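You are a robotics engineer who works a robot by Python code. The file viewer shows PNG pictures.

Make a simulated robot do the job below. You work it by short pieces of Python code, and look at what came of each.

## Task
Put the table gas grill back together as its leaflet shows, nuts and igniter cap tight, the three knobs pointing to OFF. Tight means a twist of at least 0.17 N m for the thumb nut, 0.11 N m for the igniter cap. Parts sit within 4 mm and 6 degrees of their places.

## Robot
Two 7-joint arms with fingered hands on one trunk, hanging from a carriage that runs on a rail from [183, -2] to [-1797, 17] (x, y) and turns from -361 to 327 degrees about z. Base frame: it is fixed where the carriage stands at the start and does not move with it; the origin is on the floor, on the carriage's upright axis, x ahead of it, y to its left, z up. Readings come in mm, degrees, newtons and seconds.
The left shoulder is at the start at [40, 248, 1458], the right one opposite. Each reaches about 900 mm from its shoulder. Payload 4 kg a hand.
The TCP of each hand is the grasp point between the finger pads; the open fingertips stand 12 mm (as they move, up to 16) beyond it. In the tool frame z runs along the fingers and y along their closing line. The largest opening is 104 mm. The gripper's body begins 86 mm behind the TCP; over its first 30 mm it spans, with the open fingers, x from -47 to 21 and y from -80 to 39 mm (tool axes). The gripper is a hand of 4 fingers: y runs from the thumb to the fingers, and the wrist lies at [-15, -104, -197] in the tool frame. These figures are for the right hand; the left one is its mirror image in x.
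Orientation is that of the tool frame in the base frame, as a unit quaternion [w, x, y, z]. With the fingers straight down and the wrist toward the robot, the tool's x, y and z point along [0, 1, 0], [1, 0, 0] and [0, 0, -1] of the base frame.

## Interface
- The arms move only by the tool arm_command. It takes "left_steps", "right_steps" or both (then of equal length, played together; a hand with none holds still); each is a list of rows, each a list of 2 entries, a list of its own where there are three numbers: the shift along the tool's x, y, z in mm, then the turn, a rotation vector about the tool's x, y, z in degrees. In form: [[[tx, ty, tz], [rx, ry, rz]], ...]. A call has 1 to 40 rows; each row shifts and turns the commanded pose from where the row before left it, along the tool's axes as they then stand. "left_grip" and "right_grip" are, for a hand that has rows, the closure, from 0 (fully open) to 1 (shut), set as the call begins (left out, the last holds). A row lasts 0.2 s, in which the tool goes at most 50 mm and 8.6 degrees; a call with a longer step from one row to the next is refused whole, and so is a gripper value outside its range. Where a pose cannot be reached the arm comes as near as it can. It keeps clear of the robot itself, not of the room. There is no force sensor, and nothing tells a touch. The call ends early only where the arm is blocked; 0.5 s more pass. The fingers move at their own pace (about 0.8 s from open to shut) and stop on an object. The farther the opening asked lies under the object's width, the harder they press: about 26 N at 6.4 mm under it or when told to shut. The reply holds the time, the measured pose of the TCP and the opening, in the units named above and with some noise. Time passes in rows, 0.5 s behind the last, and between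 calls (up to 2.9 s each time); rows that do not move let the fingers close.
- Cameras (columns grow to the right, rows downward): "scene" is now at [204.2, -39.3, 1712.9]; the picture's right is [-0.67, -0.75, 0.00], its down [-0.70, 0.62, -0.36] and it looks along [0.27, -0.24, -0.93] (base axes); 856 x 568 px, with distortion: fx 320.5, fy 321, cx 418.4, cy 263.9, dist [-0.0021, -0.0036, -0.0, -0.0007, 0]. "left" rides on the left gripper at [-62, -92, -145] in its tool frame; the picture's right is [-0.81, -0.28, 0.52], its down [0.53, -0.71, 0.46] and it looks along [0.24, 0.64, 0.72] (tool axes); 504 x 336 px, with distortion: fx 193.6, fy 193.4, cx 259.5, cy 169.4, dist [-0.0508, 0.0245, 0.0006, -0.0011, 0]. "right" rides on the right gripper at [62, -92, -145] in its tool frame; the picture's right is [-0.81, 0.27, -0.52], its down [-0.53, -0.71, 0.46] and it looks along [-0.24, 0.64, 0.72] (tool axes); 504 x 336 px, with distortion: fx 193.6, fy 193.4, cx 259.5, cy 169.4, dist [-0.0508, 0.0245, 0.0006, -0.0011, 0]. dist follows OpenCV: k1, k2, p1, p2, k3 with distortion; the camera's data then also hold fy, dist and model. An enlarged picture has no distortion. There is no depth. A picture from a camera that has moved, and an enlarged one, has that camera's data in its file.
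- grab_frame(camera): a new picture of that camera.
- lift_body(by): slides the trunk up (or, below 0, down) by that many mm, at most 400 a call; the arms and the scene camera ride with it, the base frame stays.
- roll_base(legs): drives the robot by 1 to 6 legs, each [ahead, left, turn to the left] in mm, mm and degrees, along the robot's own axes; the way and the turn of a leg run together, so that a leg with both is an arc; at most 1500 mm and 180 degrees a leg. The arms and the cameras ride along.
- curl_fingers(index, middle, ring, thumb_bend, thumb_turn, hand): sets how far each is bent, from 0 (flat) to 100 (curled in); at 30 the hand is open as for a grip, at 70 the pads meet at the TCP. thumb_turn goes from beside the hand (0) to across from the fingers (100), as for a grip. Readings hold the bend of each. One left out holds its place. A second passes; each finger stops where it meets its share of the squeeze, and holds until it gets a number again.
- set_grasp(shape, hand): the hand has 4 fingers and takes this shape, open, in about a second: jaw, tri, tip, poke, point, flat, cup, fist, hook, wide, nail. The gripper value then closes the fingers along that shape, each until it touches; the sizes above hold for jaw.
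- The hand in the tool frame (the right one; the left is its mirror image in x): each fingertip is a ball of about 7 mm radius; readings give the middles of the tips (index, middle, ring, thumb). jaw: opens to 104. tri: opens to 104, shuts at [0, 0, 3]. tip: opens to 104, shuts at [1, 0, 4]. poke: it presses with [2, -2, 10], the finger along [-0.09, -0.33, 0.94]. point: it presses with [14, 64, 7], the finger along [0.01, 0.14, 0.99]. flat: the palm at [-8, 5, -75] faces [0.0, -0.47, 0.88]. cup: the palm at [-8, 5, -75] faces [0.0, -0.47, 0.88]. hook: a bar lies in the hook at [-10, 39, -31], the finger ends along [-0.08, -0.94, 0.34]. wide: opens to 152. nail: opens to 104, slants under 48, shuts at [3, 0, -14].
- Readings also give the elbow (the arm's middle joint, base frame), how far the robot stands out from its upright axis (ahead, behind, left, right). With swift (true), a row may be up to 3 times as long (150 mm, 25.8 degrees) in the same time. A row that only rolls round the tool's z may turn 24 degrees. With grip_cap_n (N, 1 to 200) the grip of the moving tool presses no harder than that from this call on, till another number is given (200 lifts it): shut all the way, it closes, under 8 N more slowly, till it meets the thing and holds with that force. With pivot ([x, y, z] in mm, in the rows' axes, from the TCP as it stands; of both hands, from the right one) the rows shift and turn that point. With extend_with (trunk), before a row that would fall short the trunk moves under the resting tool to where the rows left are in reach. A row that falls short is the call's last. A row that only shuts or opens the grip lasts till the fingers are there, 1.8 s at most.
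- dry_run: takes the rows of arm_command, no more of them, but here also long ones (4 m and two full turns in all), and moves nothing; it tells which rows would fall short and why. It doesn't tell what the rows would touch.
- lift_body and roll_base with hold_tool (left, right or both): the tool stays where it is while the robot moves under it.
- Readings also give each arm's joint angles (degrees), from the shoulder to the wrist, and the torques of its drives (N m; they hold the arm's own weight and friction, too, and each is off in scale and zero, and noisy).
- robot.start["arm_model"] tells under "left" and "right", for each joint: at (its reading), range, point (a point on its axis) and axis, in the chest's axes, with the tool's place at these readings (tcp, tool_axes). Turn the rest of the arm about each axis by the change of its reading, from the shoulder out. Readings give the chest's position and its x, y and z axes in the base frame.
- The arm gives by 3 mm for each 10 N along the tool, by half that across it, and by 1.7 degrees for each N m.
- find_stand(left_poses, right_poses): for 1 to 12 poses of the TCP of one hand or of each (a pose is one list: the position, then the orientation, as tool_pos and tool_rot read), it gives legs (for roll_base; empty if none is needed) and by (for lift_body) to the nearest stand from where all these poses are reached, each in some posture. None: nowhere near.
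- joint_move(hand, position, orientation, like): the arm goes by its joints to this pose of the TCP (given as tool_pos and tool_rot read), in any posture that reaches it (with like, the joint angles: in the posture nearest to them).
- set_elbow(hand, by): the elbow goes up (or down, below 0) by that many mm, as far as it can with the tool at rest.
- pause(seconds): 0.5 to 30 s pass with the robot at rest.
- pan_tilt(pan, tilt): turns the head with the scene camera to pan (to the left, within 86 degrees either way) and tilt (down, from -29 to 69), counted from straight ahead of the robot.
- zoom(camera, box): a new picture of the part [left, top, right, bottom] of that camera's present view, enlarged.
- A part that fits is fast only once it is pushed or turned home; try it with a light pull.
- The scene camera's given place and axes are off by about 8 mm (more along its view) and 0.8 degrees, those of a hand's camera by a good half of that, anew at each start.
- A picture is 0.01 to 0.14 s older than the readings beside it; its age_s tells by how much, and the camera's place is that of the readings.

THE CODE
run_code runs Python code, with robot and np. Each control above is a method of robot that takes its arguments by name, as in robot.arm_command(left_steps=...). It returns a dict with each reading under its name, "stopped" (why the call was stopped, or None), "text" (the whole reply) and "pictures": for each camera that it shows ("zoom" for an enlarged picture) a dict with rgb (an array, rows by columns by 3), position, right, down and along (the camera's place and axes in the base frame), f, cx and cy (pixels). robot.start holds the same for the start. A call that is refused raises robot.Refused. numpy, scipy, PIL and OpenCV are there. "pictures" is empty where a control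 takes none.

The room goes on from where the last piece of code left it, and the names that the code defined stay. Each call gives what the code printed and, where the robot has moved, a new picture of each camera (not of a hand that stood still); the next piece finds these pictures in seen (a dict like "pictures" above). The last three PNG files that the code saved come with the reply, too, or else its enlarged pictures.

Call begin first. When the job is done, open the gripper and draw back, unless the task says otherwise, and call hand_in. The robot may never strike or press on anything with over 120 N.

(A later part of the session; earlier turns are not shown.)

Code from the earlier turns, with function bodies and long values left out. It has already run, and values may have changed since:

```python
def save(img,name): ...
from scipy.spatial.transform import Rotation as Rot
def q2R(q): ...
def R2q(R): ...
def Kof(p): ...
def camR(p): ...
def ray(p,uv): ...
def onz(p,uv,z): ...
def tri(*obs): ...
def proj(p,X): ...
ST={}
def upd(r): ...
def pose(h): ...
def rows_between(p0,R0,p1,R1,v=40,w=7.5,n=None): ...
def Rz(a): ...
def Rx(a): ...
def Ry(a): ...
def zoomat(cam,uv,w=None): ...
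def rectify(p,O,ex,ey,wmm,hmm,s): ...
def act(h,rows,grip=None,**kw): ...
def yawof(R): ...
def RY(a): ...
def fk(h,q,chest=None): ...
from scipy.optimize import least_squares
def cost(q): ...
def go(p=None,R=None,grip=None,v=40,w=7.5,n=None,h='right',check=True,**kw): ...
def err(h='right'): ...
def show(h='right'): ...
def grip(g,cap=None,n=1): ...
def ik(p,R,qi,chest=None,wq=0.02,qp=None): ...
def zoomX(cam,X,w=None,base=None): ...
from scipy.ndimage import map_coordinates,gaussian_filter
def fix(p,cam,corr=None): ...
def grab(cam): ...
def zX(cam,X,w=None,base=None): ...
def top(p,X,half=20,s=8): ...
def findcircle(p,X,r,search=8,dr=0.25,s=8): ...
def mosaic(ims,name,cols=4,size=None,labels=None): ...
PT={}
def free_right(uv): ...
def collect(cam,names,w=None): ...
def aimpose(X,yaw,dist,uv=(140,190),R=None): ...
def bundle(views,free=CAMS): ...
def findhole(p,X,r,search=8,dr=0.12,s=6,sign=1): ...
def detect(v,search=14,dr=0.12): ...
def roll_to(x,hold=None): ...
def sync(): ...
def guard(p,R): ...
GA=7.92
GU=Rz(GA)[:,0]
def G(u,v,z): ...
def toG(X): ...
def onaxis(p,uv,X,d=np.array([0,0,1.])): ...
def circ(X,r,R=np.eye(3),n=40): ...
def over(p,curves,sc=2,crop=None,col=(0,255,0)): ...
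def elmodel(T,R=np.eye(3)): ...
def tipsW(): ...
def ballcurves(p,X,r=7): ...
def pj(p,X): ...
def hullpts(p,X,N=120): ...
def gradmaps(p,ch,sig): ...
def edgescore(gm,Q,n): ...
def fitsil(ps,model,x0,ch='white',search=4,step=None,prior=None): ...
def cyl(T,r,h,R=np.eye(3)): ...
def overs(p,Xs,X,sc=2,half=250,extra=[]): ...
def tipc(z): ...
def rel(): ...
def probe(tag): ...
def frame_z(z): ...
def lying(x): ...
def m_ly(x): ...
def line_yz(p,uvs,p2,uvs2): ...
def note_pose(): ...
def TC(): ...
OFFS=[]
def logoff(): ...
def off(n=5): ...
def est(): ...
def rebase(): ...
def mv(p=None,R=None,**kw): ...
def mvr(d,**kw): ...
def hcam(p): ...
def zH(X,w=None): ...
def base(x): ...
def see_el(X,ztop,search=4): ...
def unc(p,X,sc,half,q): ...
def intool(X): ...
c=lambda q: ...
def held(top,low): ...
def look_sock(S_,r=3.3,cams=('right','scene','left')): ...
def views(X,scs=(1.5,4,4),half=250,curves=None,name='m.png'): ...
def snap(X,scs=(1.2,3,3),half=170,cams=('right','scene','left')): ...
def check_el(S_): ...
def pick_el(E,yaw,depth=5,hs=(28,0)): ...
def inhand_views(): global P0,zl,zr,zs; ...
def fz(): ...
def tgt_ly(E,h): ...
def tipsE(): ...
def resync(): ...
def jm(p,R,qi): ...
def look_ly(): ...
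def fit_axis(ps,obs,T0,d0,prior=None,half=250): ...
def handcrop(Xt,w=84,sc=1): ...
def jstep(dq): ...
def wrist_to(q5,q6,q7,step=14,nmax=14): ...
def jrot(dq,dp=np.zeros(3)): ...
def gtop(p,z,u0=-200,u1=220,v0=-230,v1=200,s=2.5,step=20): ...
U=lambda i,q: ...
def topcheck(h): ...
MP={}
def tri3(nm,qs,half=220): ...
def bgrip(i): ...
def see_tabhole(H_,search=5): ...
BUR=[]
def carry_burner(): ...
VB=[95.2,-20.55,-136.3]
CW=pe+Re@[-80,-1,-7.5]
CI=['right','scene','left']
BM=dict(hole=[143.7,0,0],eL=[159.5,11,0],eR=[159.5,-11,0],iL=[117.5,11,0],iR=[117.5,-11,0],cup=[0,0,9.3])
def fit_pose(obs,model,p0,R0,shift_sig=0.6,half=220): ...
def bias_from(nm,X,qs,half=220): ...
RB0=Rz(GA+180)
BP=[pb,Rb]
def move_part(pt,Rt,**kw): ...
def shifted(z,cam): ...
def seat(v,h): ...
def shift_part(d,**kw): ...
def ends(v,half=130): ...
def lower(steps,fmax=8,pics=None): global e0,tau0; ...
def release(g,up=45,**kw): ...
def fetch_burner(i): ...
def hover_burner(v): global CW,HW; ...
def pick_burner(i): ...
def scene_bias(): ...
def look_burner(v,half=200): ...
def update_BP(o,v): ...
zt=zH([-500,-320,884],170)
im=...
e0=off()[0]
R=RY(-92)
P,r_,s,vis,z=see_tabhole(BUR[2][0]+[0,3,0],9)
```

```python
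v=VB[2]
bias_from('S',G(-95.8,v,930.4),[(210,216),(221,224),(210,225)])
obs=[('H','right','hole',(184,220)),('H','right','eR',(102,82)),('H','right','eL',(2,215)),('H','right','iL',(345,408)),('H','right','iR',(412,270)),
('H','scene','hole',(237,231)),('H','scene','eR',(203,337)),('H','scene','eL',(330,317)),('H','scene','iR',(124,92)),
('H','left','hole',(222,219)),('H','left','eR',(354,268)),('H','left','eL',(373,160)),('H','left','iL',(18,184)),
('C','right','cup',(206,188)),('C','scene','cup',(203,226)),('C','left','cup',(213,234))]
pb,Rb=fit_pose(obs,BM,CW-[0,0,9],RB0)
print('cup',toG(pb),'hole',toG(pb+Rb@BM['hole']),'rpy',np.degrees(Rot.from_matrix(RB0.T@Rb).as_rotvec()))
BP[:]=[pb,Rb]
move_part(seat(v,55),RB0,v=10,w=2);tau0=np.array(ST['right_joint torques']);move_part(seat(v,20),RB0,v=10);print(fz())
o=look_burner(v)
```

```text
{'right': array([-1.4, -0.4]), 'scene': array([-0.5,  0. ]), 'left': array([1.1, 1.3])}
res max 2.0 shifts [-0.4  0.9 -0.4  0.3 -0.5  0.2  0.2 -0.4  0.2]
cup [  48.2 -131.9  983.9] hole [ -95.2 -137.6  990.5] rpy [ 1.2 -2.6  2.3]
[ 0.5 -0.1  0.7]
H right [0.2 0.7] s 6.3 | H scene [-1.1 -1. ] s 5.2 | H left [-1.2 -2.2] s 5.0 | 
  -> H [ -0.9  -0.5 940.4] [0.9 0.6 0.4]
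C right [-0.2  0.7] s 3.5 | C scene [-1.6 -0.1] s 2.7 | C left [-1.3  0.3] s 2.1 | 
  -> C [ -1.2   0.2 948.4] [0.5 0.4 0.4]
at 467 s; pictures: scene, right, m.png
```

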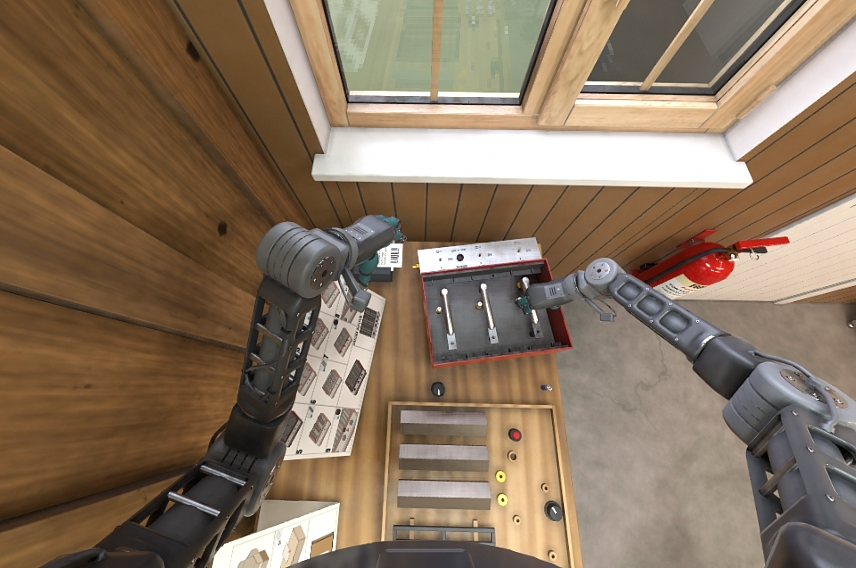

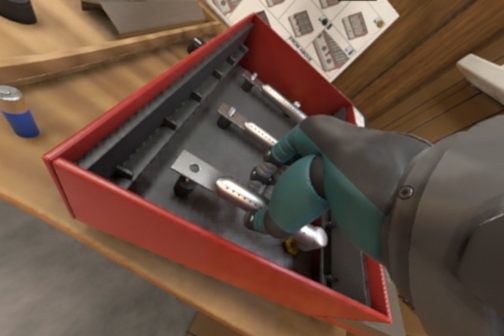

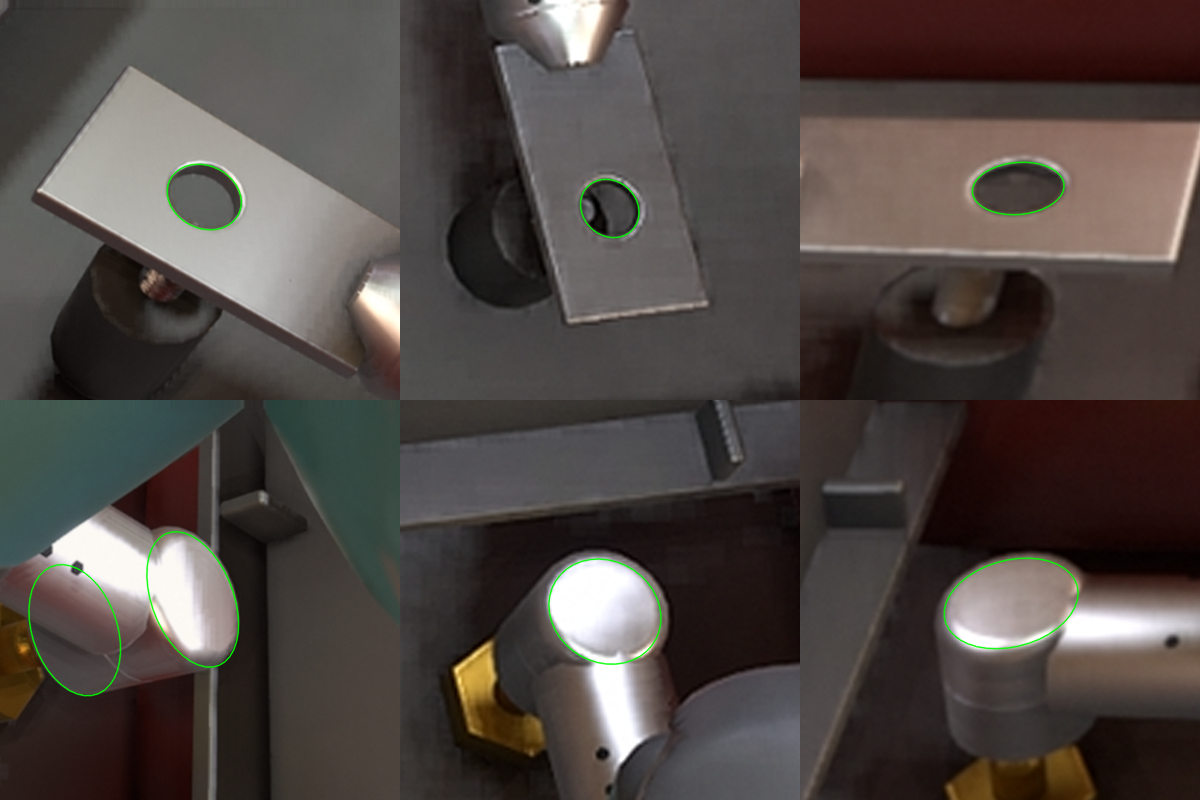

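```python
update_BP(o,v);move_part(seat(v,15),RB0,v=5);e0=off(3)[0];tau0=np.array(ST['right_joint torques'])
ims=lower([-4,-4,-4,-3,-2,-1.5,-1.5],fmax=8,pics=lambda:ends(v))
mosaic(ims[-8:],'a.png',4)
assert BP[0][2]<919
release(0.74);mvr([-20,-40,90],v=30)
BP[:]=[seat(v,0),RB0];o=look_burner(v)
```

```text
z 929.6 [-0.1  1.2 -0.3] F [ 0.7 -0.2 -0.6] 14.2
z 925.6 [-1.1  0.6 -0.5] F [ 0.6  0.2 -1. ] 14.2
z 921.6 [-1.2  0.8  0.7] F [ 0.9  0.3 -0.8] 14.2
z 918.6 [-1.  -0.2  0.3] F [0.9 0.3 0.1] 14.2
z 916.6 [-0.2  1.1  2.5] F [-2.   0.2  6.5] 14.3
z 915.1 [-0.2  1.2  3.9] F [-2.3  0.8  9.8] 14.7
H right [ 1.6 -0.5] s 5.5 | H scene [0.2 1.2] s 4.8 | H left [0.3 1. ] s 3.7 | 
  -> H [  0.7   0.3 917.3] [1.  0.6 0.6]
C right [-1.  -1.8] s 1.8 | C scene [-0.4 -0.9] s 2.8 | C left [-0.1 -0.2] s 2.3 | 
  -> C [  0.2  -1.3 926.7] [0.2 0.2 0.3]
at 475 s; pictures: scene, right, a.png, m.png
```

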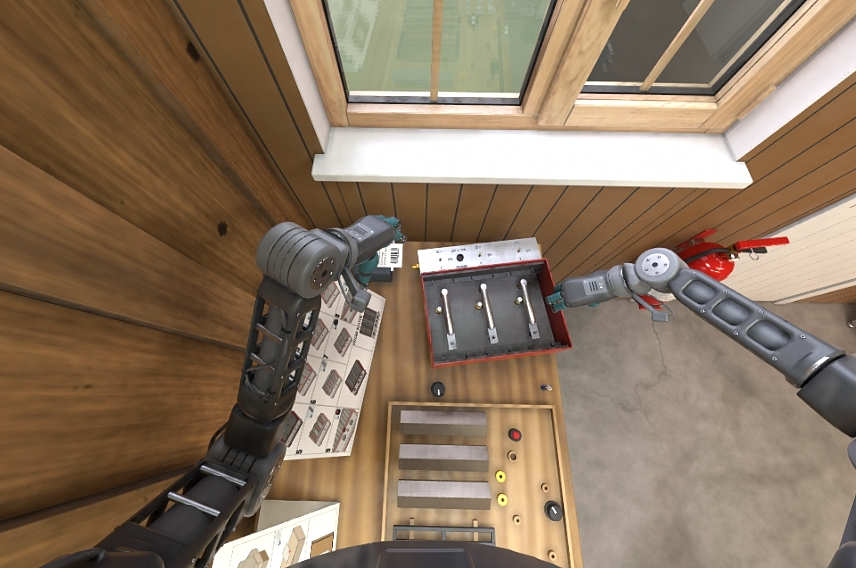

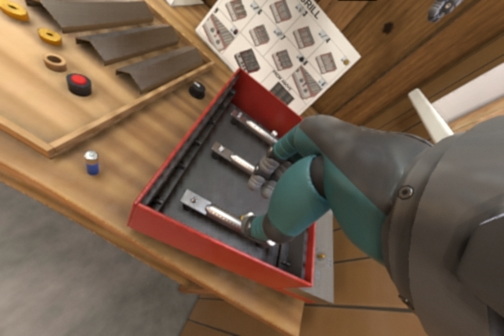

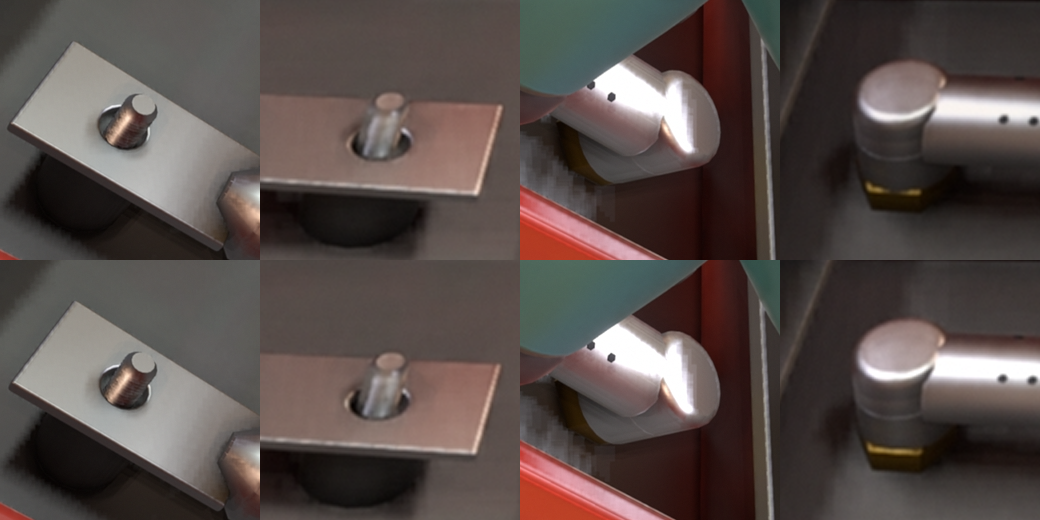

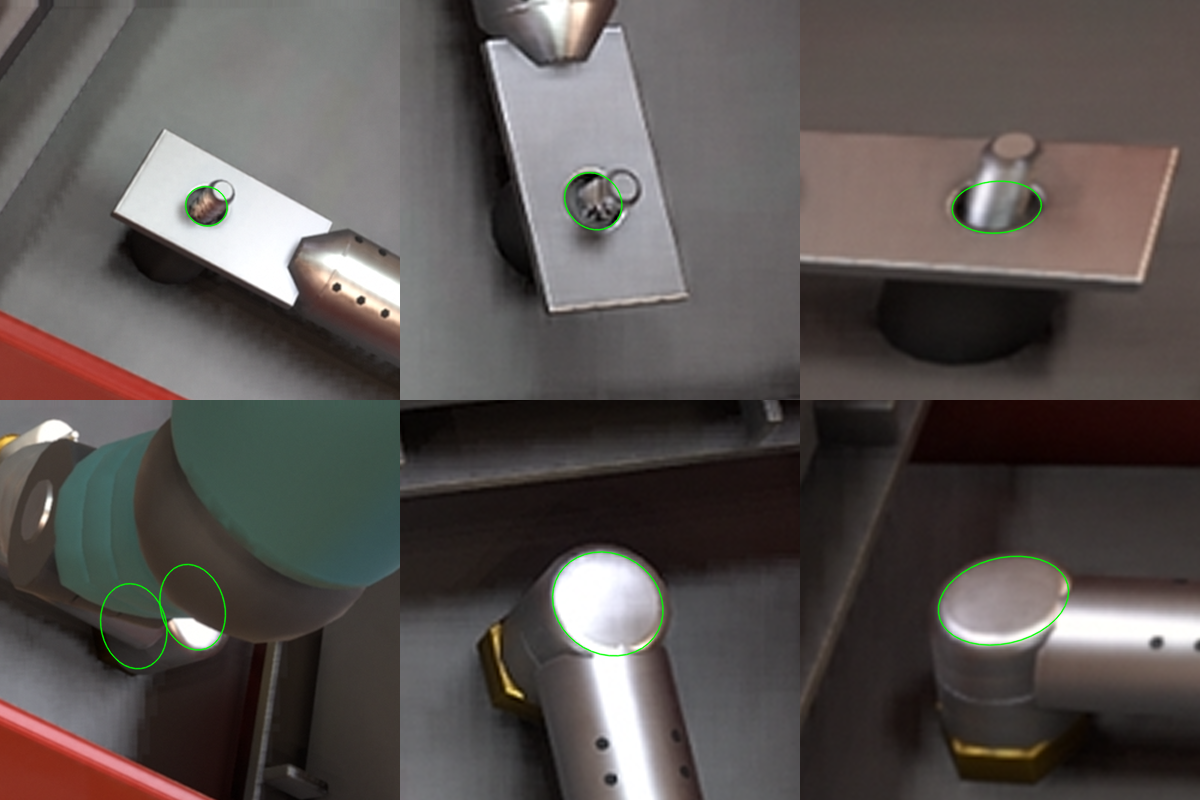

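```python
mv([260,-290,1030],RY(GA+80))
z=zH(G(-95.8,VB[1],930.4));print(findhole(z,G(-95.8,VB[1],930.4),2.2,4,.1,sign=-1)[0]-G(-95.8,VB[1],930.4))
ims=[]
for nm,X in(('Bk',G(-138,-52,945)),('Fr',G(82,-52,945))):
    for cam,sc in(('right',1.2),('scene',2),('left',1.6)):
        z=zH(X,120) if cam=='right' else zX(cam,X);sc=sc*(1.43 if cam=='right' else 1);MP[nm,cam]=(z,X,sc);ims.append(over(z,[],sc,(X,250)))
mosaic(ims,'m.png',3)
```

```text
[1.1 0.6 0. ]
at 477 s; pictures: scene, right, m.png
```

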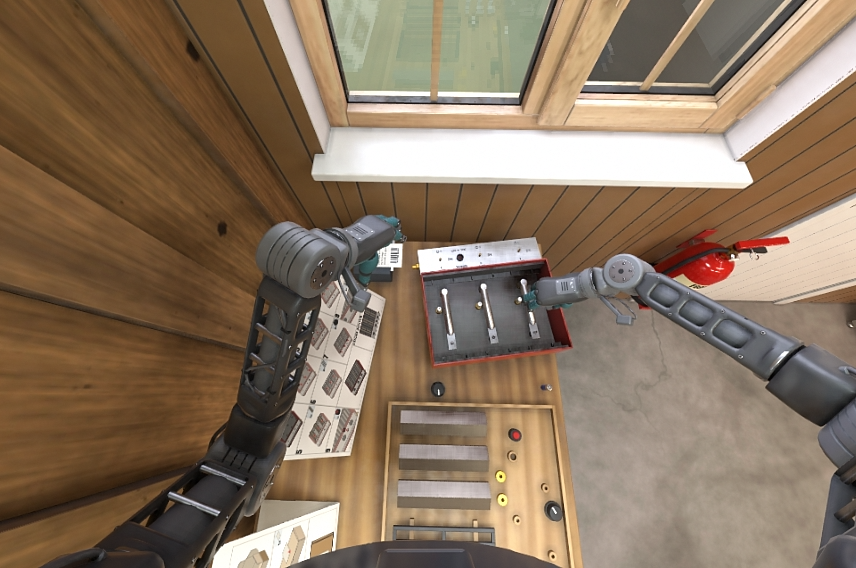

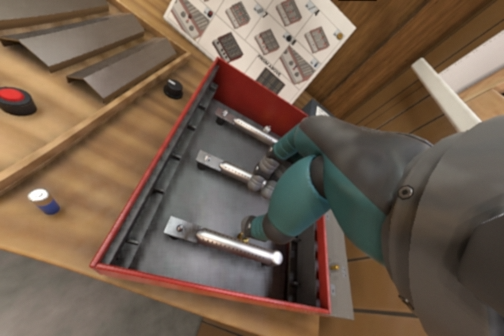

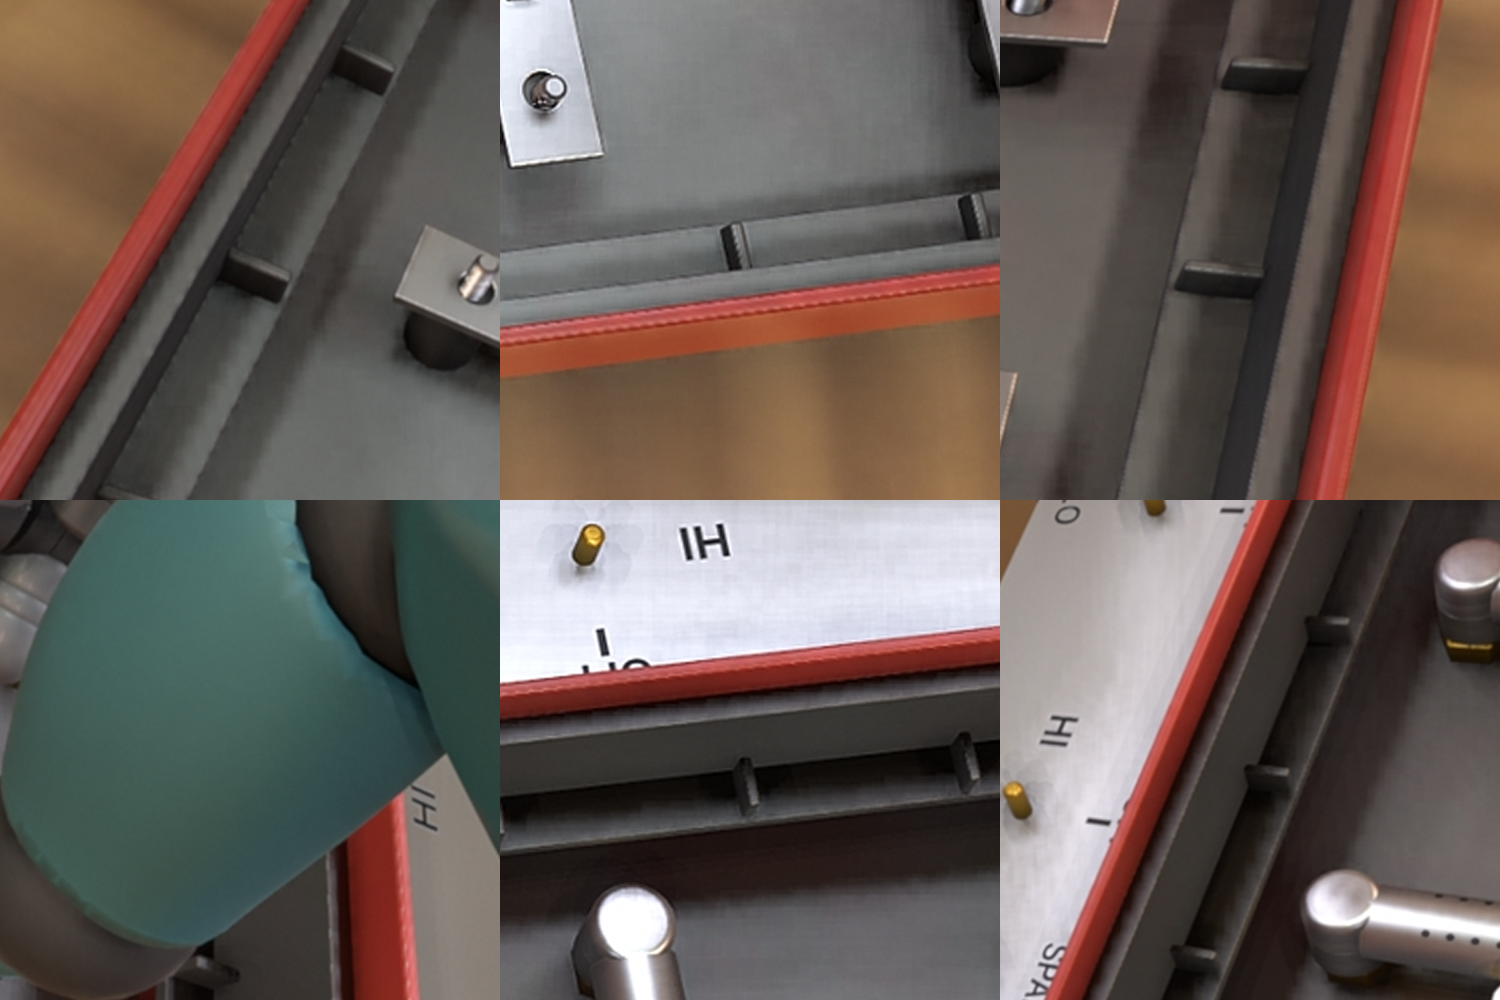

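```python
BIAS={'right':np.array([1.1,.6,0]),'scene':np.array([-.3,0,0]),'left':np.array([1.0,1.3,0])}
for lab,nm,qs in [('back tab top in','Bk',[(290,277),(237,224),(187,263)]),('back tab top out','Bk',[(232,250),None,(262,268)]),('back tab foot in','Bk',[(280,301),(225,227),(176,290)]),
  ('back tab2 top in','Bk',[(392,68),(476,193),(232,60)]),
  ('front tab top in','Fr',[None,(255,303),(288,268)]),('front tab top out','Fr',[None,(245,260),(246,266)]),('front tab foot in','Fr',[None,(248,313),(290,290)]),('front tab2 top in','Fr',[None,(473,255),(349,120)])]:
    try: X,e=tri3(nm,qs,250);print(lab,toG(X),e)
    except Exception as ex_: print(lab,ex_)
def edge_uz(obs,half=250):
    A_=[];b_=[]
    for nm,cam,q in obs:
        z,X,sc=MP[nm,cam];z=shifted(z,cam);o,d=ray(z,unc(z,X,sc,half,q));og=toG(o);dg=np.array([d@GU,d[2]]);n=np.array([dg[1],-dg[0]]);n/=np.linalg.norm(n);A_.append(n);b_.append(n@og[[0,2]])
    s=np.linalg.lstsq(np.array(A_),np.array(b_),rcond=None)[0];return s,np.array(A_)@s-b_
print('back upper ledge edge',*edge_uz([('Bk','right',(222,218)),('Bk','scene',(250,269)),('Bk','left',(292,250))]))
print('back lower ledge edge',*edge_uz([('Bk','right',(330,200)),('Bk','scene',(350,208)),('Bk','left',(155,370))]))
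print('front upper ledge edge',*edge_uz([('Fr','scene',(250,216)),('Fr','left',(195,250))]))
print('front lower ledge edge',*edge_uz([('Fr','scene',(130,335)),('Fr','left',(250,370))]))
for zz_ in(932,940,970):
    print(zz_,[toG(onz(shifted(MP[nm,cam][0],cam),unc(*MP[nm,cam],250,q),zz_))[0].round(1) for nm,cam,q in[('Bk','scene',(250,269)),('Bk','scene',(350,208)),('Fr','scene',(250,216)),('Fr','scene',(130,335))]])
```

```text
back tab top in [-131.   -51.5  940.4] [0.2 0.3 0.2]
back tab top out [-142.   -51.6  941.4] [0.2 0.2]
back tab foot in [-130.9  -51.2  930.4] [0.1 0.5 0.5]
back tab2 top in [-130.5  -64.7 1013.6] [ 5.9 16.4 13.9]
front tab top in [ 70.5 -51.5 940.7] [0. 0.]
front tab top out [ 82.5 -52.1 938.4] [0.1 0.1]
front tab foot in [ 72.6 -53.3 926.6] [0.2 0.2]
front tab2 top in [  73.7 -106.3  939. ] [2.8 2.8]
back upper ledge edge [-143.   957.4] [-0.9  0.2  0.7]
back lower ledge edge [-129.9  925.1] [ 0.2 -0.1 -0.1]
front upper ledge edge [  44.2 1078.1] [0. 0.]
front lower ledge edge [ -27.  1231.9] [-0.  0.]
932 [np.float64(-140.4), np.float64(-130.2), np.float64(95.6), np.float64(69.0)]
940 [np.float64(-141.1), np.float64(-131.0), np.float64(92.8), np.float64(66.5)]
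970 [np.float64(-143.5), np.float64(-133.7), np.float64(82.3), np.float64(56.9)]
at 477 s; pictures: none, as the robot has not moved
```

```python
mv([200,-280,1070],RY(60))
base(-520)
N=PT['nut2']
p,R=aimpose(N,GA+90,250,uv=(170,60));p[2]=max(p[2],925);print(p)
mv([p[0],p[1],1000],R);mv(p,R,v=20);show()
z=zH(N);P,r_,s,_=findhole(z,N,3.55,5,.05);print(P-N,r_,s)
zl=zX('left',N);Pl,*_=findhole(zl,N,3.55,5,.05)
ims=[over(z,[circ(P,12.7),circ(P-[0,0,10],12.7),circ(P-[0,0,14],7)],2.2,(P-[0,0,5],250)),over(z,[],2.2,(P-[0,0,5],250)),over(zl,[circ(Pl,12.7),circ(Pl-[0,0,10],12.7)],4,(P-[0,0,5],250))]
mosaic(ims,'m.png',3)
```

```text
base [-522.6    4.4 1558.9] hd 0.84 [526.0, 94.0, 337.0, 628.0]
[ -19.7 -269.   925. ]
t 484.3 pos [ -19.9 -269.2  924.9] yaw 97.8 err [-0.2 -0.2 -0.1] [0.11, 0.01, -0.12] open 28.1 q [43.2, 26.8, -72.6, 30.4, 115.2, -62.6, -117.8] elb [-262.5, -358.5, 1346.7]
[-1.2  1.   0. ] 3.2724999999999995 3.5207955417725003
at 484 s; pictures: scene, right, left, m.png
```

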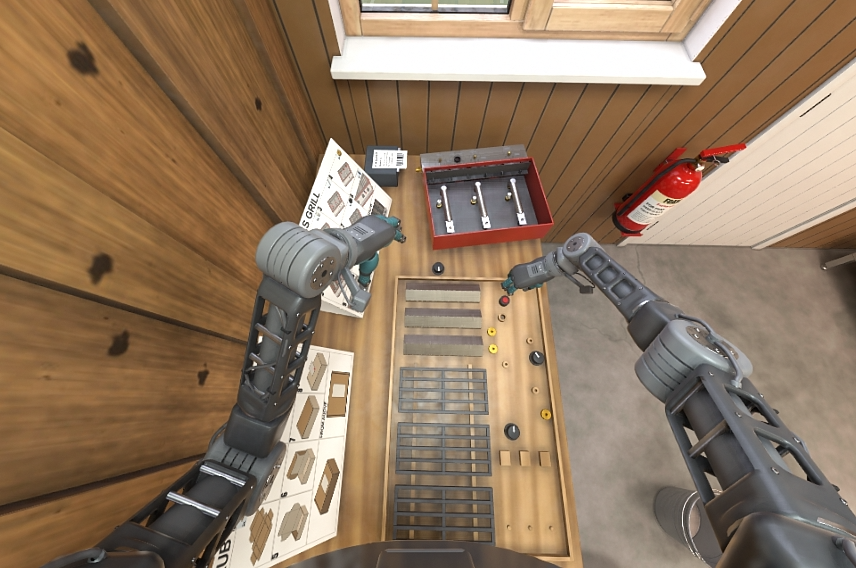

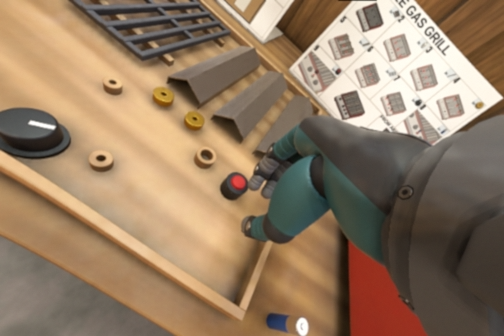

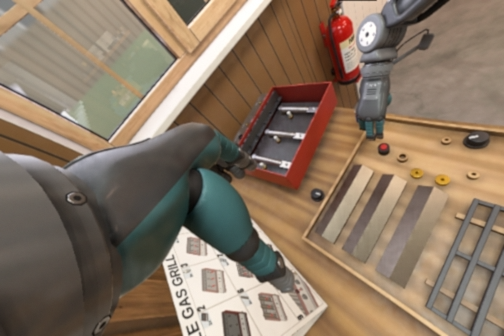

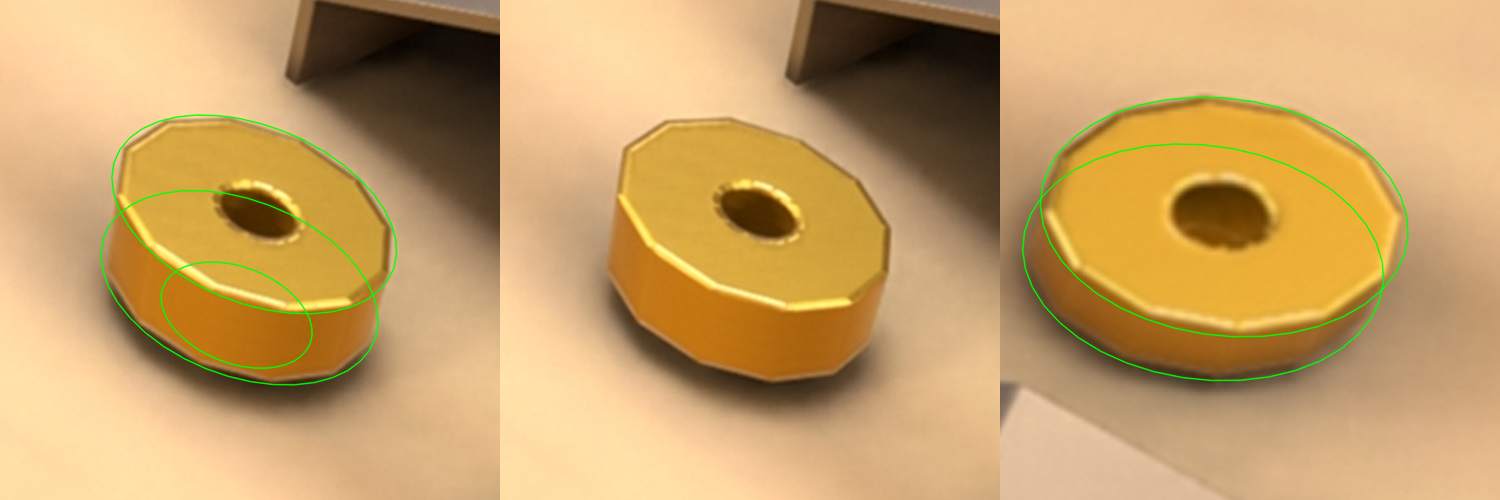

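```python
PCN=np.array([0,1.6,3.3]);ZN=880.4
def see_nut(N,search=5):
    z=zH(N);P,r_,s,vis=findhole(z,N,3.5,search,.06);return P,s,z
def pick_nut(N,yaw,g=0.68):
    R=RY(yaw);grip(g,n=2);N=np.array(N,float)
    mv(N+[0,0,100]-R@PCN,R);mv(N+[0,0,55]-R@PCN,R,v=20);mv(N+[0,0,30]-R@PCN,R,v=12)
    P,s,z=see_nut(N);print('nut off',P-N,round(s,1));assert s>2.3
    e0=off()[0];ims=[]
    for h in(15,5,-5):
        mv(P+[0,0,h]-R@PCN-e0,R,v=8);print(h,OFFS[-1][0]-e0)
        if OFFS[-1][0][2]-e0[2]>3: raise RuntimeError('blocked')
    P2,s,z=see_nut(P,3);print('in tool',intool(P2),round(s,1));ims.append(over(z,[circ(P2,3.5),circ(P2,12.3)],1.2,(P2,200)))
    grip(1.0,cap=14,n=3);print(ST['right_opening'],ST['right_fingertips'])
    P2,s,z=see_nut(P,3);NT=intool(P2);print('in tool',NT,round(s,1));ims.append(over(z,[circ(P2,3.5),circ(P2,12.3)],1.2,(P2,200)))
    mvr([0,0,10],v=5);mvr([0,0,50],v=17);print(ST['right_opening'])
    pe,Re=est();P2,s,z=see_nut(pe+Re@NT,3);NT=intool(P2);print('in tool',NT,round(s,1));ims.append(over(z,[circ(P2,3.5),circ(P2,12.3),circ(P2-[0,0,10],12.3)],1.2,(P2,200)))
    mosaic(ims,'m.png',3);return NT
mvr([0,0,70]);mv([-100,-220,1000],RY(30));mv([-130,-200,990],RY(-25))
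NT=pick_nut(PT['nut1'],-25)
```

```text
nut off [ 2.1 -0.7  0. ] 1.9
Traceback (most recent call last):
  File "code102", line 20, in <module>
    NT=pick_nut(PT['nut1'],-25)
  File "code102", line 8, in pick_nut
    P,s,z=see_nut(N);print('nut off',P-N,round(s,1));assert s>2.3
                                                            ^^^^^
AssertionError
at 493 s; pictures: scene, right, 1718_zoom.png
```

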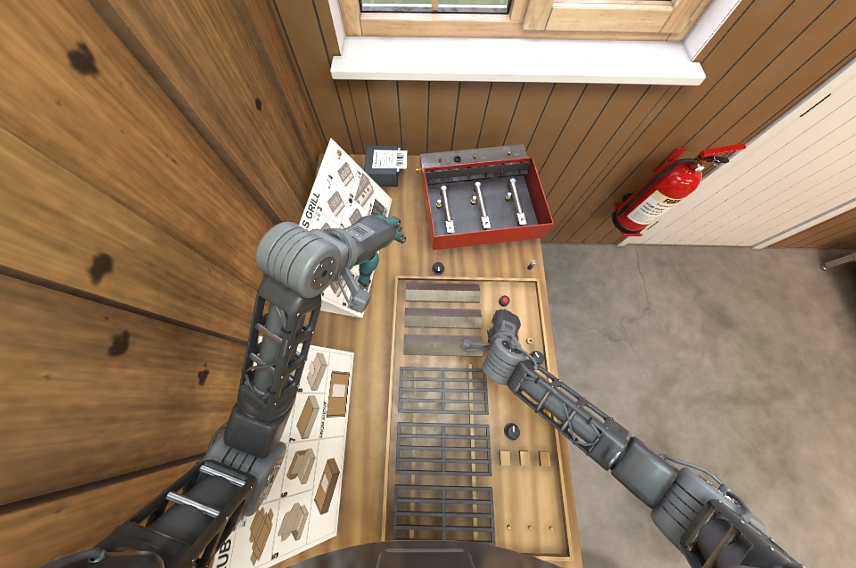

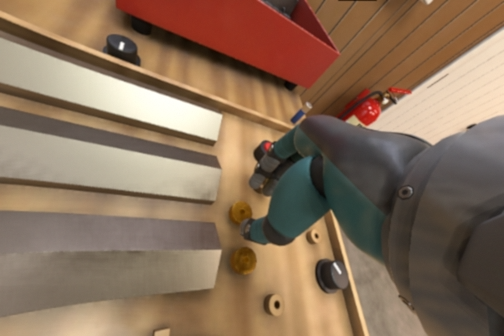

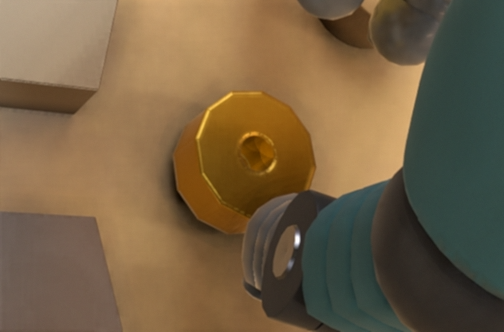

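```python
def fitcircs(p,X,radii,search=4,s=6,wts=None):
    half=int(search+max(radii)+4);im=top(p,X,half,s).astype(float)
    g=np.stack([gaussian_filter(im[...,k],1.8) for k in range(3)],-1);gy=np.gradient(g,axis=0);gx=np.gradient(g,axis=1)
    th=np.linspace(0,2*np.pi,60,endpoint=False);co,si=np.cos(th),np.sin(th);wts=wts or [1]*len(radii)
    def sc(cx,cy):
        t=0
        for rr,w in zip(radii,wts):
            m=0
            for dr in(-.3,0,.3):
                xs=cx[...,None]+(rr+dr)*s*co;ys=cy[...,None]+(rr+dr)*s*si
                v=np.stack([map_coordinates(gx[...,k],[ys,xs],order=1)*co+map_coordinates(gy[...,k],[ys,xs],order=1)*si for k in range(3)],-1)
                m=m+(np.linalg.norm(v,axis=-1)**.5).mean(-1)/3
            t=t+w*m
        return t/sum(wts)
    c0=half*s;a=np.arange(-search*s,search*s+1,1.5);CX,CY=np.meshgrid(c0+a,c0+a);m=sc(CX,CY);i=np.unravel_index(m.argmax(),m.shape)
    a=np.arange(-1.5,1.6,.3);CX,CY=np.meshgrid(CX[i]+a,CY[i]+a);m=sc(CX,CY);i=np.unravel_index(m.argmax(),m.shape)
    return np.array(X,float)+[half-CY[i]/s,half-CX[i]/s,0],m[i]
def see_nut(N,search=5):
    z=zH(N);P,s=fitcircs(z,N,[3.75,11.8],search);return P,s,z
def pick_nut(N,yaw,g=0.68,hover=True):
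    R=RY(yaw);N=np.array(N,float)
    if hover:
        grip(g,n=2);mv(N+[0,0,100]-R@PCN,R);mv(N+[0,0,55]-R@PCN,R,v=20);mv(N+[0,0,30]-R@PCN,R,v=12)
    P,s,z=see_nut(N);print('nut off',P-N,round(s,1));assert s>1.8
    e0=off()[0];ims=[over(z,[circ(P,3.5),circ(P,12.3)],1.2,(P,200))]
    for h in(15,5,-5):
        mv(P+[0,0,h]-R@PCN-e0,R,v=8);print(h,OFFS[-1][0]-e0)
        if OFFS[-1][0][2]-e0[2]>3: raise RuntimeError('blocked')
    P2,s,z=see_nut(P,3);print('in tool',intool(P2),round(s,1));ims.append(over(z,[circ(P2,3.5),circ(P2,12.3)],1.2,(P2,200)))
    grip(1.0,cap=14,n=3);print(ST['right_opening'],ST['right_fingertips'])
    P2,s,z=see_nut(P,3);NT=intool(P2);print('in tool',NT,round(s,1));ims.append(over(z,[circ(P2,3.5),circ(P2,12.3)],1.2,(P2,200)))
    mvr([0,0,10],v=5);mvr([0,0,50],v=17);print(ST['right_opening'])
    pe,Re=est();P2,s,z=see_nut(pe+Re@NT,3);NT=intool(P2);print('in tool',NT,round(s,1));ims.append(over(z,[circ(P2,3.5),circ(P2,12.3),circ(P2-[0,0,10],12.3)],1.2,(P2,200)))
    mosaic(ims,'m.png',4);return NT
NT=pick_nut(PT['nut1'],-25,hover=False)
```

```text
nut off [ 1.9 -1.3  0. ] 2.6
15 [0.1 0.3 1.6]
5 [-0.6  1.7  0.2]
-5 [1.3 0.6 1.8]
in tool [ 0.1 -0.3 -1. ] 2.7
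14.6 [[8.8, 12.8, 4.3], [-9.2, 13.2, 4.4], [-24.4, -7.1, -58.2], [-0.4, -17.3, 2.2]]
in tool [-0.3  1.1 -1. ] 2.1
14.3
in tool [-0.4  1.4 -1. ] 2.4
at 499 s; pictures: scene, right, m.png
```

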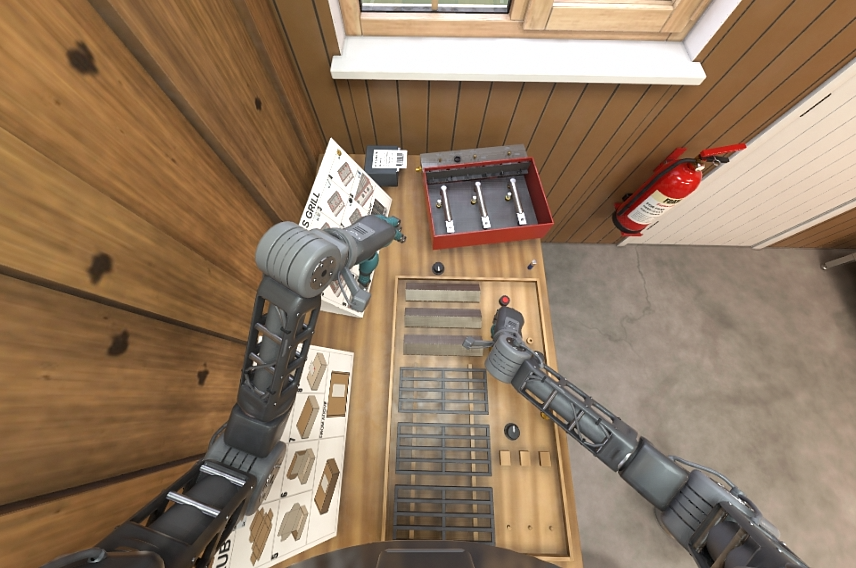

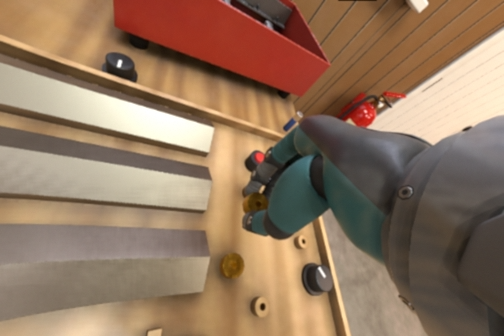

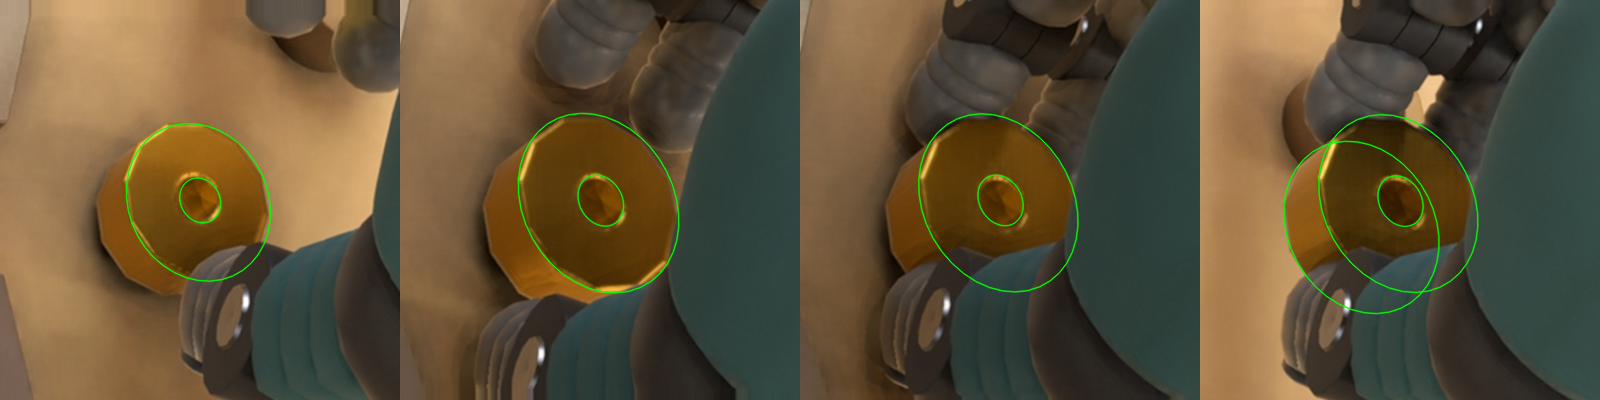

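```python
def STUD(i): return G(-95.8,VB[i],930.4)
def hover_nut(i,yaw):
    mv([-130,-220,1060],RY(30));mv([-130,-220,1060],RY(yaw))
    base(-230)
    R=RY(yaw);S_=STUD(i)
    for h in(110,70,40): mv(S_+[0,0,h]-R@NT,R,v=20)
    show()
def look_nut(i,half=220):
    S_=STUD(i);pe,Re=est();X=pe+Re@NT;ims=[]
    for nm,P in(('N',X),('S',S_)):
        for cam,sc in(('right',1.5),('scene',4),('left',3.5)):
            z=zH(P) if cam=='right' else zX(cam,P);MP[nm,cam]=(z,P,sc)
            ims.append(over(z,[circ(X,3.5),circ(X,12.2),circ(X-[0,0,10],12.2)] if nm=='N' else [circ(S_,2.2),circ(S_-[0,0,11.8],4.3)],sc,(P,half)))
    mosaic(ims,'m.png',3)
hover_nut(1,GA+120);look_nut(1)
```

```text
base [-230.8    2.9 1558.9] hd -0.26 [526.0, 94.0, 338.0, 561.0]
t 509.9 pos [ 199.1 -193.   968.8] yaw 128.3 err [-0.1  1.9 -0.6] [-0.04, 0.11, 0.36] open 13.5 q [43.8, 33.4, -78.6, 61.7, 101.1, -69.7, -113.8] elb [9.6, -399.2, 1357.4]
at 510 s; pictures: scene, right, left, m.png
```

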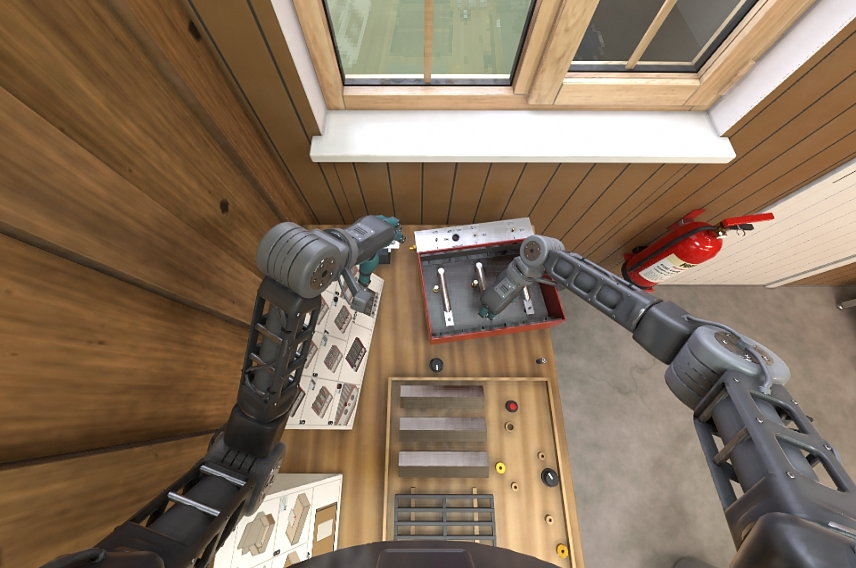

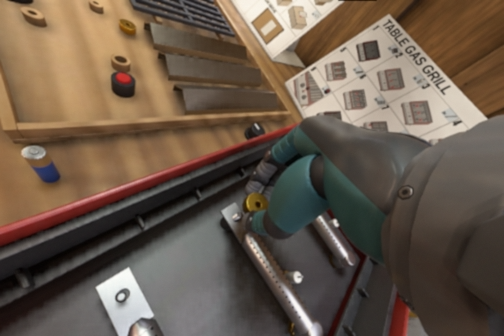

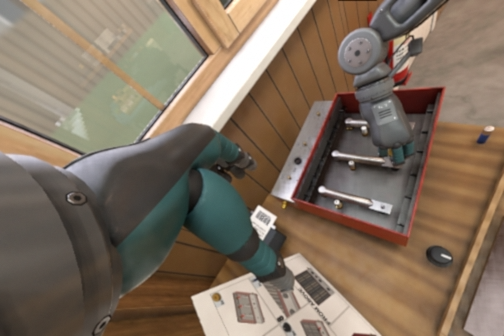

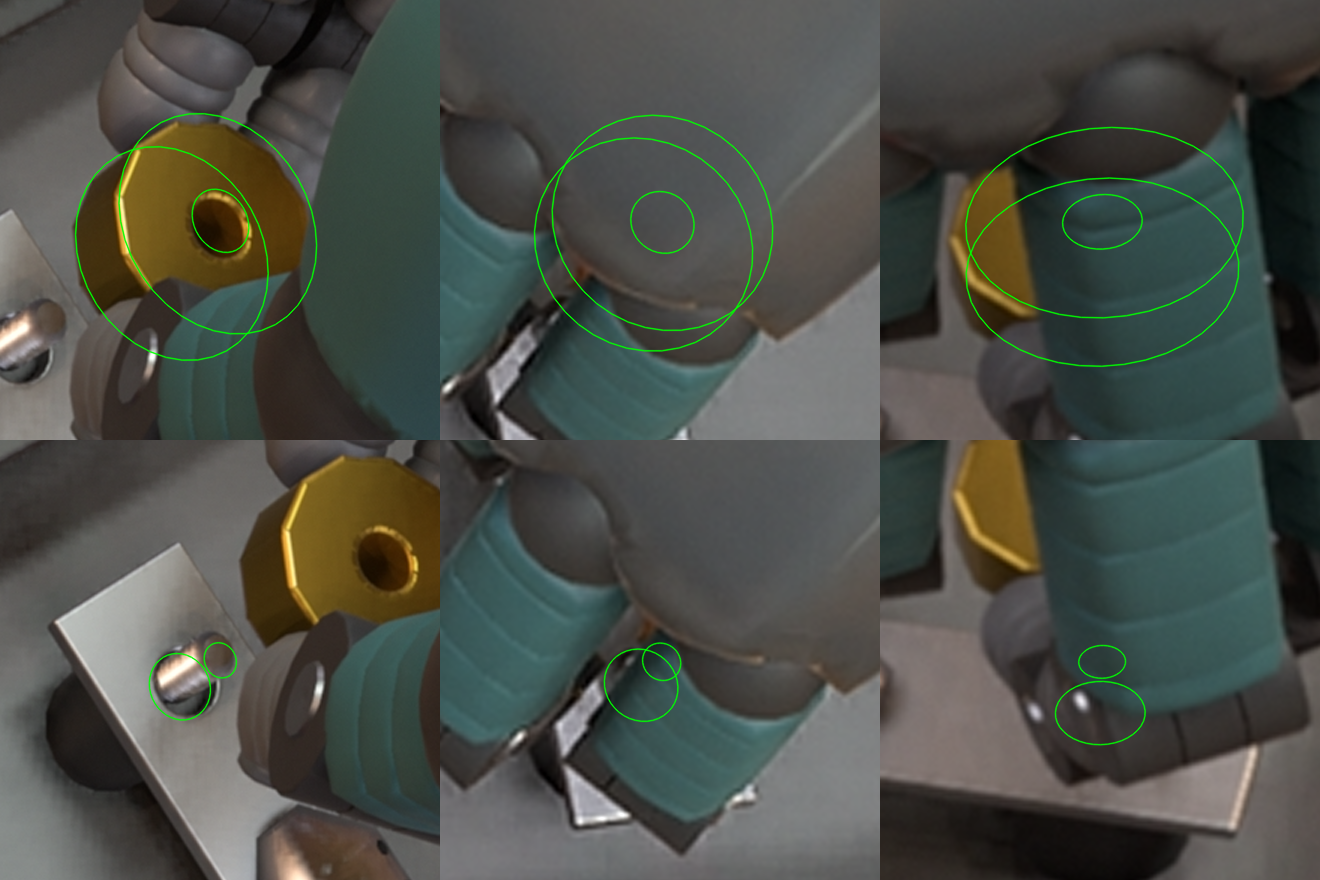

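```python
S_=STUD(1);mvr([0,0,60],v=20)
mv(S_+[60,20,105],RY(60));mv(S_+[60,20,105],RY(15));show()
pe,Re=est();X=pe+Re@NT;ims=[]
for cam,sc in(('right',2),('scene',4.5),('left',3.5)):
    z=zH(X) if cam=='right' else zX(cam,X);MP['N',cam]=(z,X,sc);ims.append(over(z,[],sc,(X,250)))
mosaic(ims,'m.png',3)
```

```text
t 515.8 pos [ 258.4 -173.6 1034.7] yaw 15.1 err [-0.2 -0.  -0.7] [0.02, -0.16, 0.11] open 13.5 q [25.1, 44.7, -61.9, 100.1, 16.3, -47.3, 48.3] elb [-75.0, -454.5, 1339.8]
at 516 s; pictures: scene, right, m.png
```

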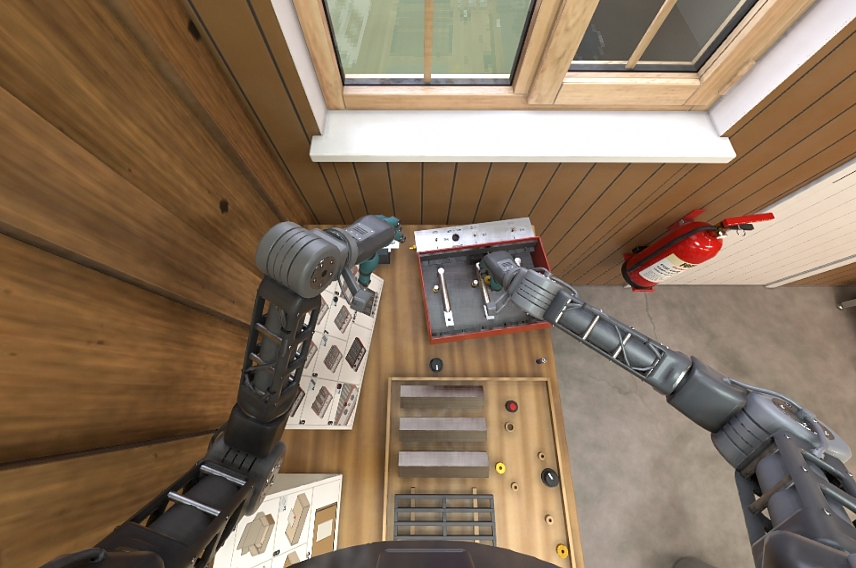

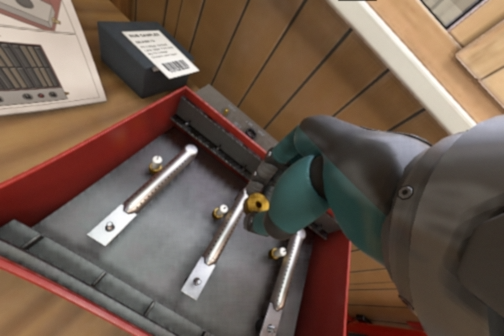

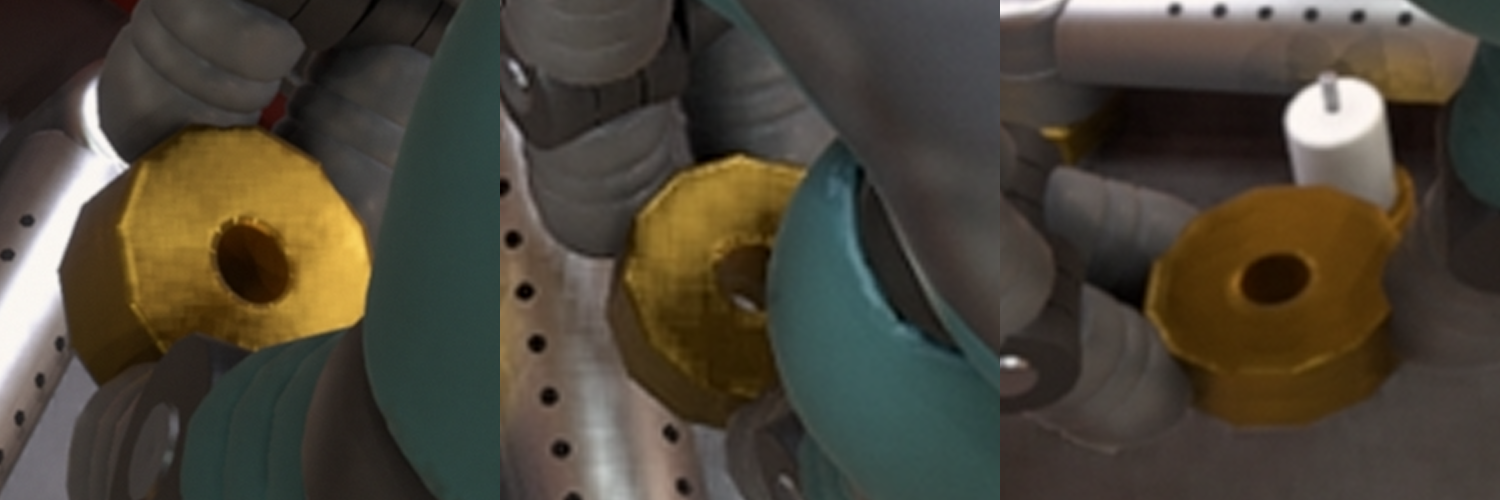

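```python
clk={'right':dict(t=[(189,127),(137,163),(120,227),(129,296),(163,352),(252,127),(318,166),(366,230)],b=[(82,206),(59,271),(68,340)],h=[(252,262)]),
'scene':dict(t=[(238,155),(179,172),(137,216),(123,277),(141,338),(187,381),(300,168)],b=[],h=[(253,272)]),
'left':dict(t=[(146,306),(173,351),(236,369),(307,363),(365,331),(158,254),(206,212),(268,186),(336,187),(387,210)],b=[(246,424),(310,423),(368,390)],h=[(276,279)])}
rays=[(CI.index(c),k,*ray(MP['N',c][0],unc(*MP['N',c],250,q))) for c in clk for k in clk[c] for q in clk[c][k]]
th=np.radians(np.arange(12)*30)
def res(x):
    Rn=Rot.from_rotvec(np.radians([x[3],x[4],0])).as_matrix()@Rz(x[5]);out=[]
    for i,k,o,d in rays:
        M={'t':np.c_[x[6]*np.cos(th),x[6]*np.sin(th),np.full(12,-.3)],'b':np.c_[x[6]*np.cos(th),x[6]*np.sin(th),np.full(12,-9.7)],'h':np.zeros((1,3))}[k]
        P=M@Rn.T+x[:3]+(x[4+3*i:7+3*i] if i else 0);e=np.cross(d,P-o);out.append(e[np.argmin(np.linalg.norm(e,axis=1))]/.25)
    return np.r_[np.concatenate(out),x[7:]/1.5]
best=min((least_squares(res,np.r_[X,0,0,a0,12.2,np.zeros(6)]) for a0 in(0,8,15,22)),key=lambda s:s.cost);x=best.x
pe,Re=est();ax=Rot.from_rotvec(np.radians([x[3],x[4],0])).as_matrix()[:,2]
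print('in tool',intool(x[:3]),'axis(down) in tool deg',np.degrees(Re.T@-ax)[:2],'R',x[6].round(2),'shifts',x[7:],best.cost)
for cam in('scene','left'):
    z=zX(cam,STUD(0));print(cam,fitcircs(z,STUD(0),[2.2],3)[0]-STUD(0))
z=zH(STUD(1));print('hand',fitcircs(z,STUD(1),[2.2],3)[0]-STUD(1))
```

```text
in tool [-0.  -0.4 -2.5] axis(down) in tool deg [-0.7 -1.9] R 12.01 shifts [-0.8  0.8 -0.3 -2.4  2.6 -0.9] 86.80029219968874
scene [0.2 0.3 0. ]
left [-1.5  1.5  0. ]
hand [ 1.  -1.1  0. ]
at 516 s; pictures: 1784_zoom.png, 1786_zoom.png, 1788_zoom.png
```

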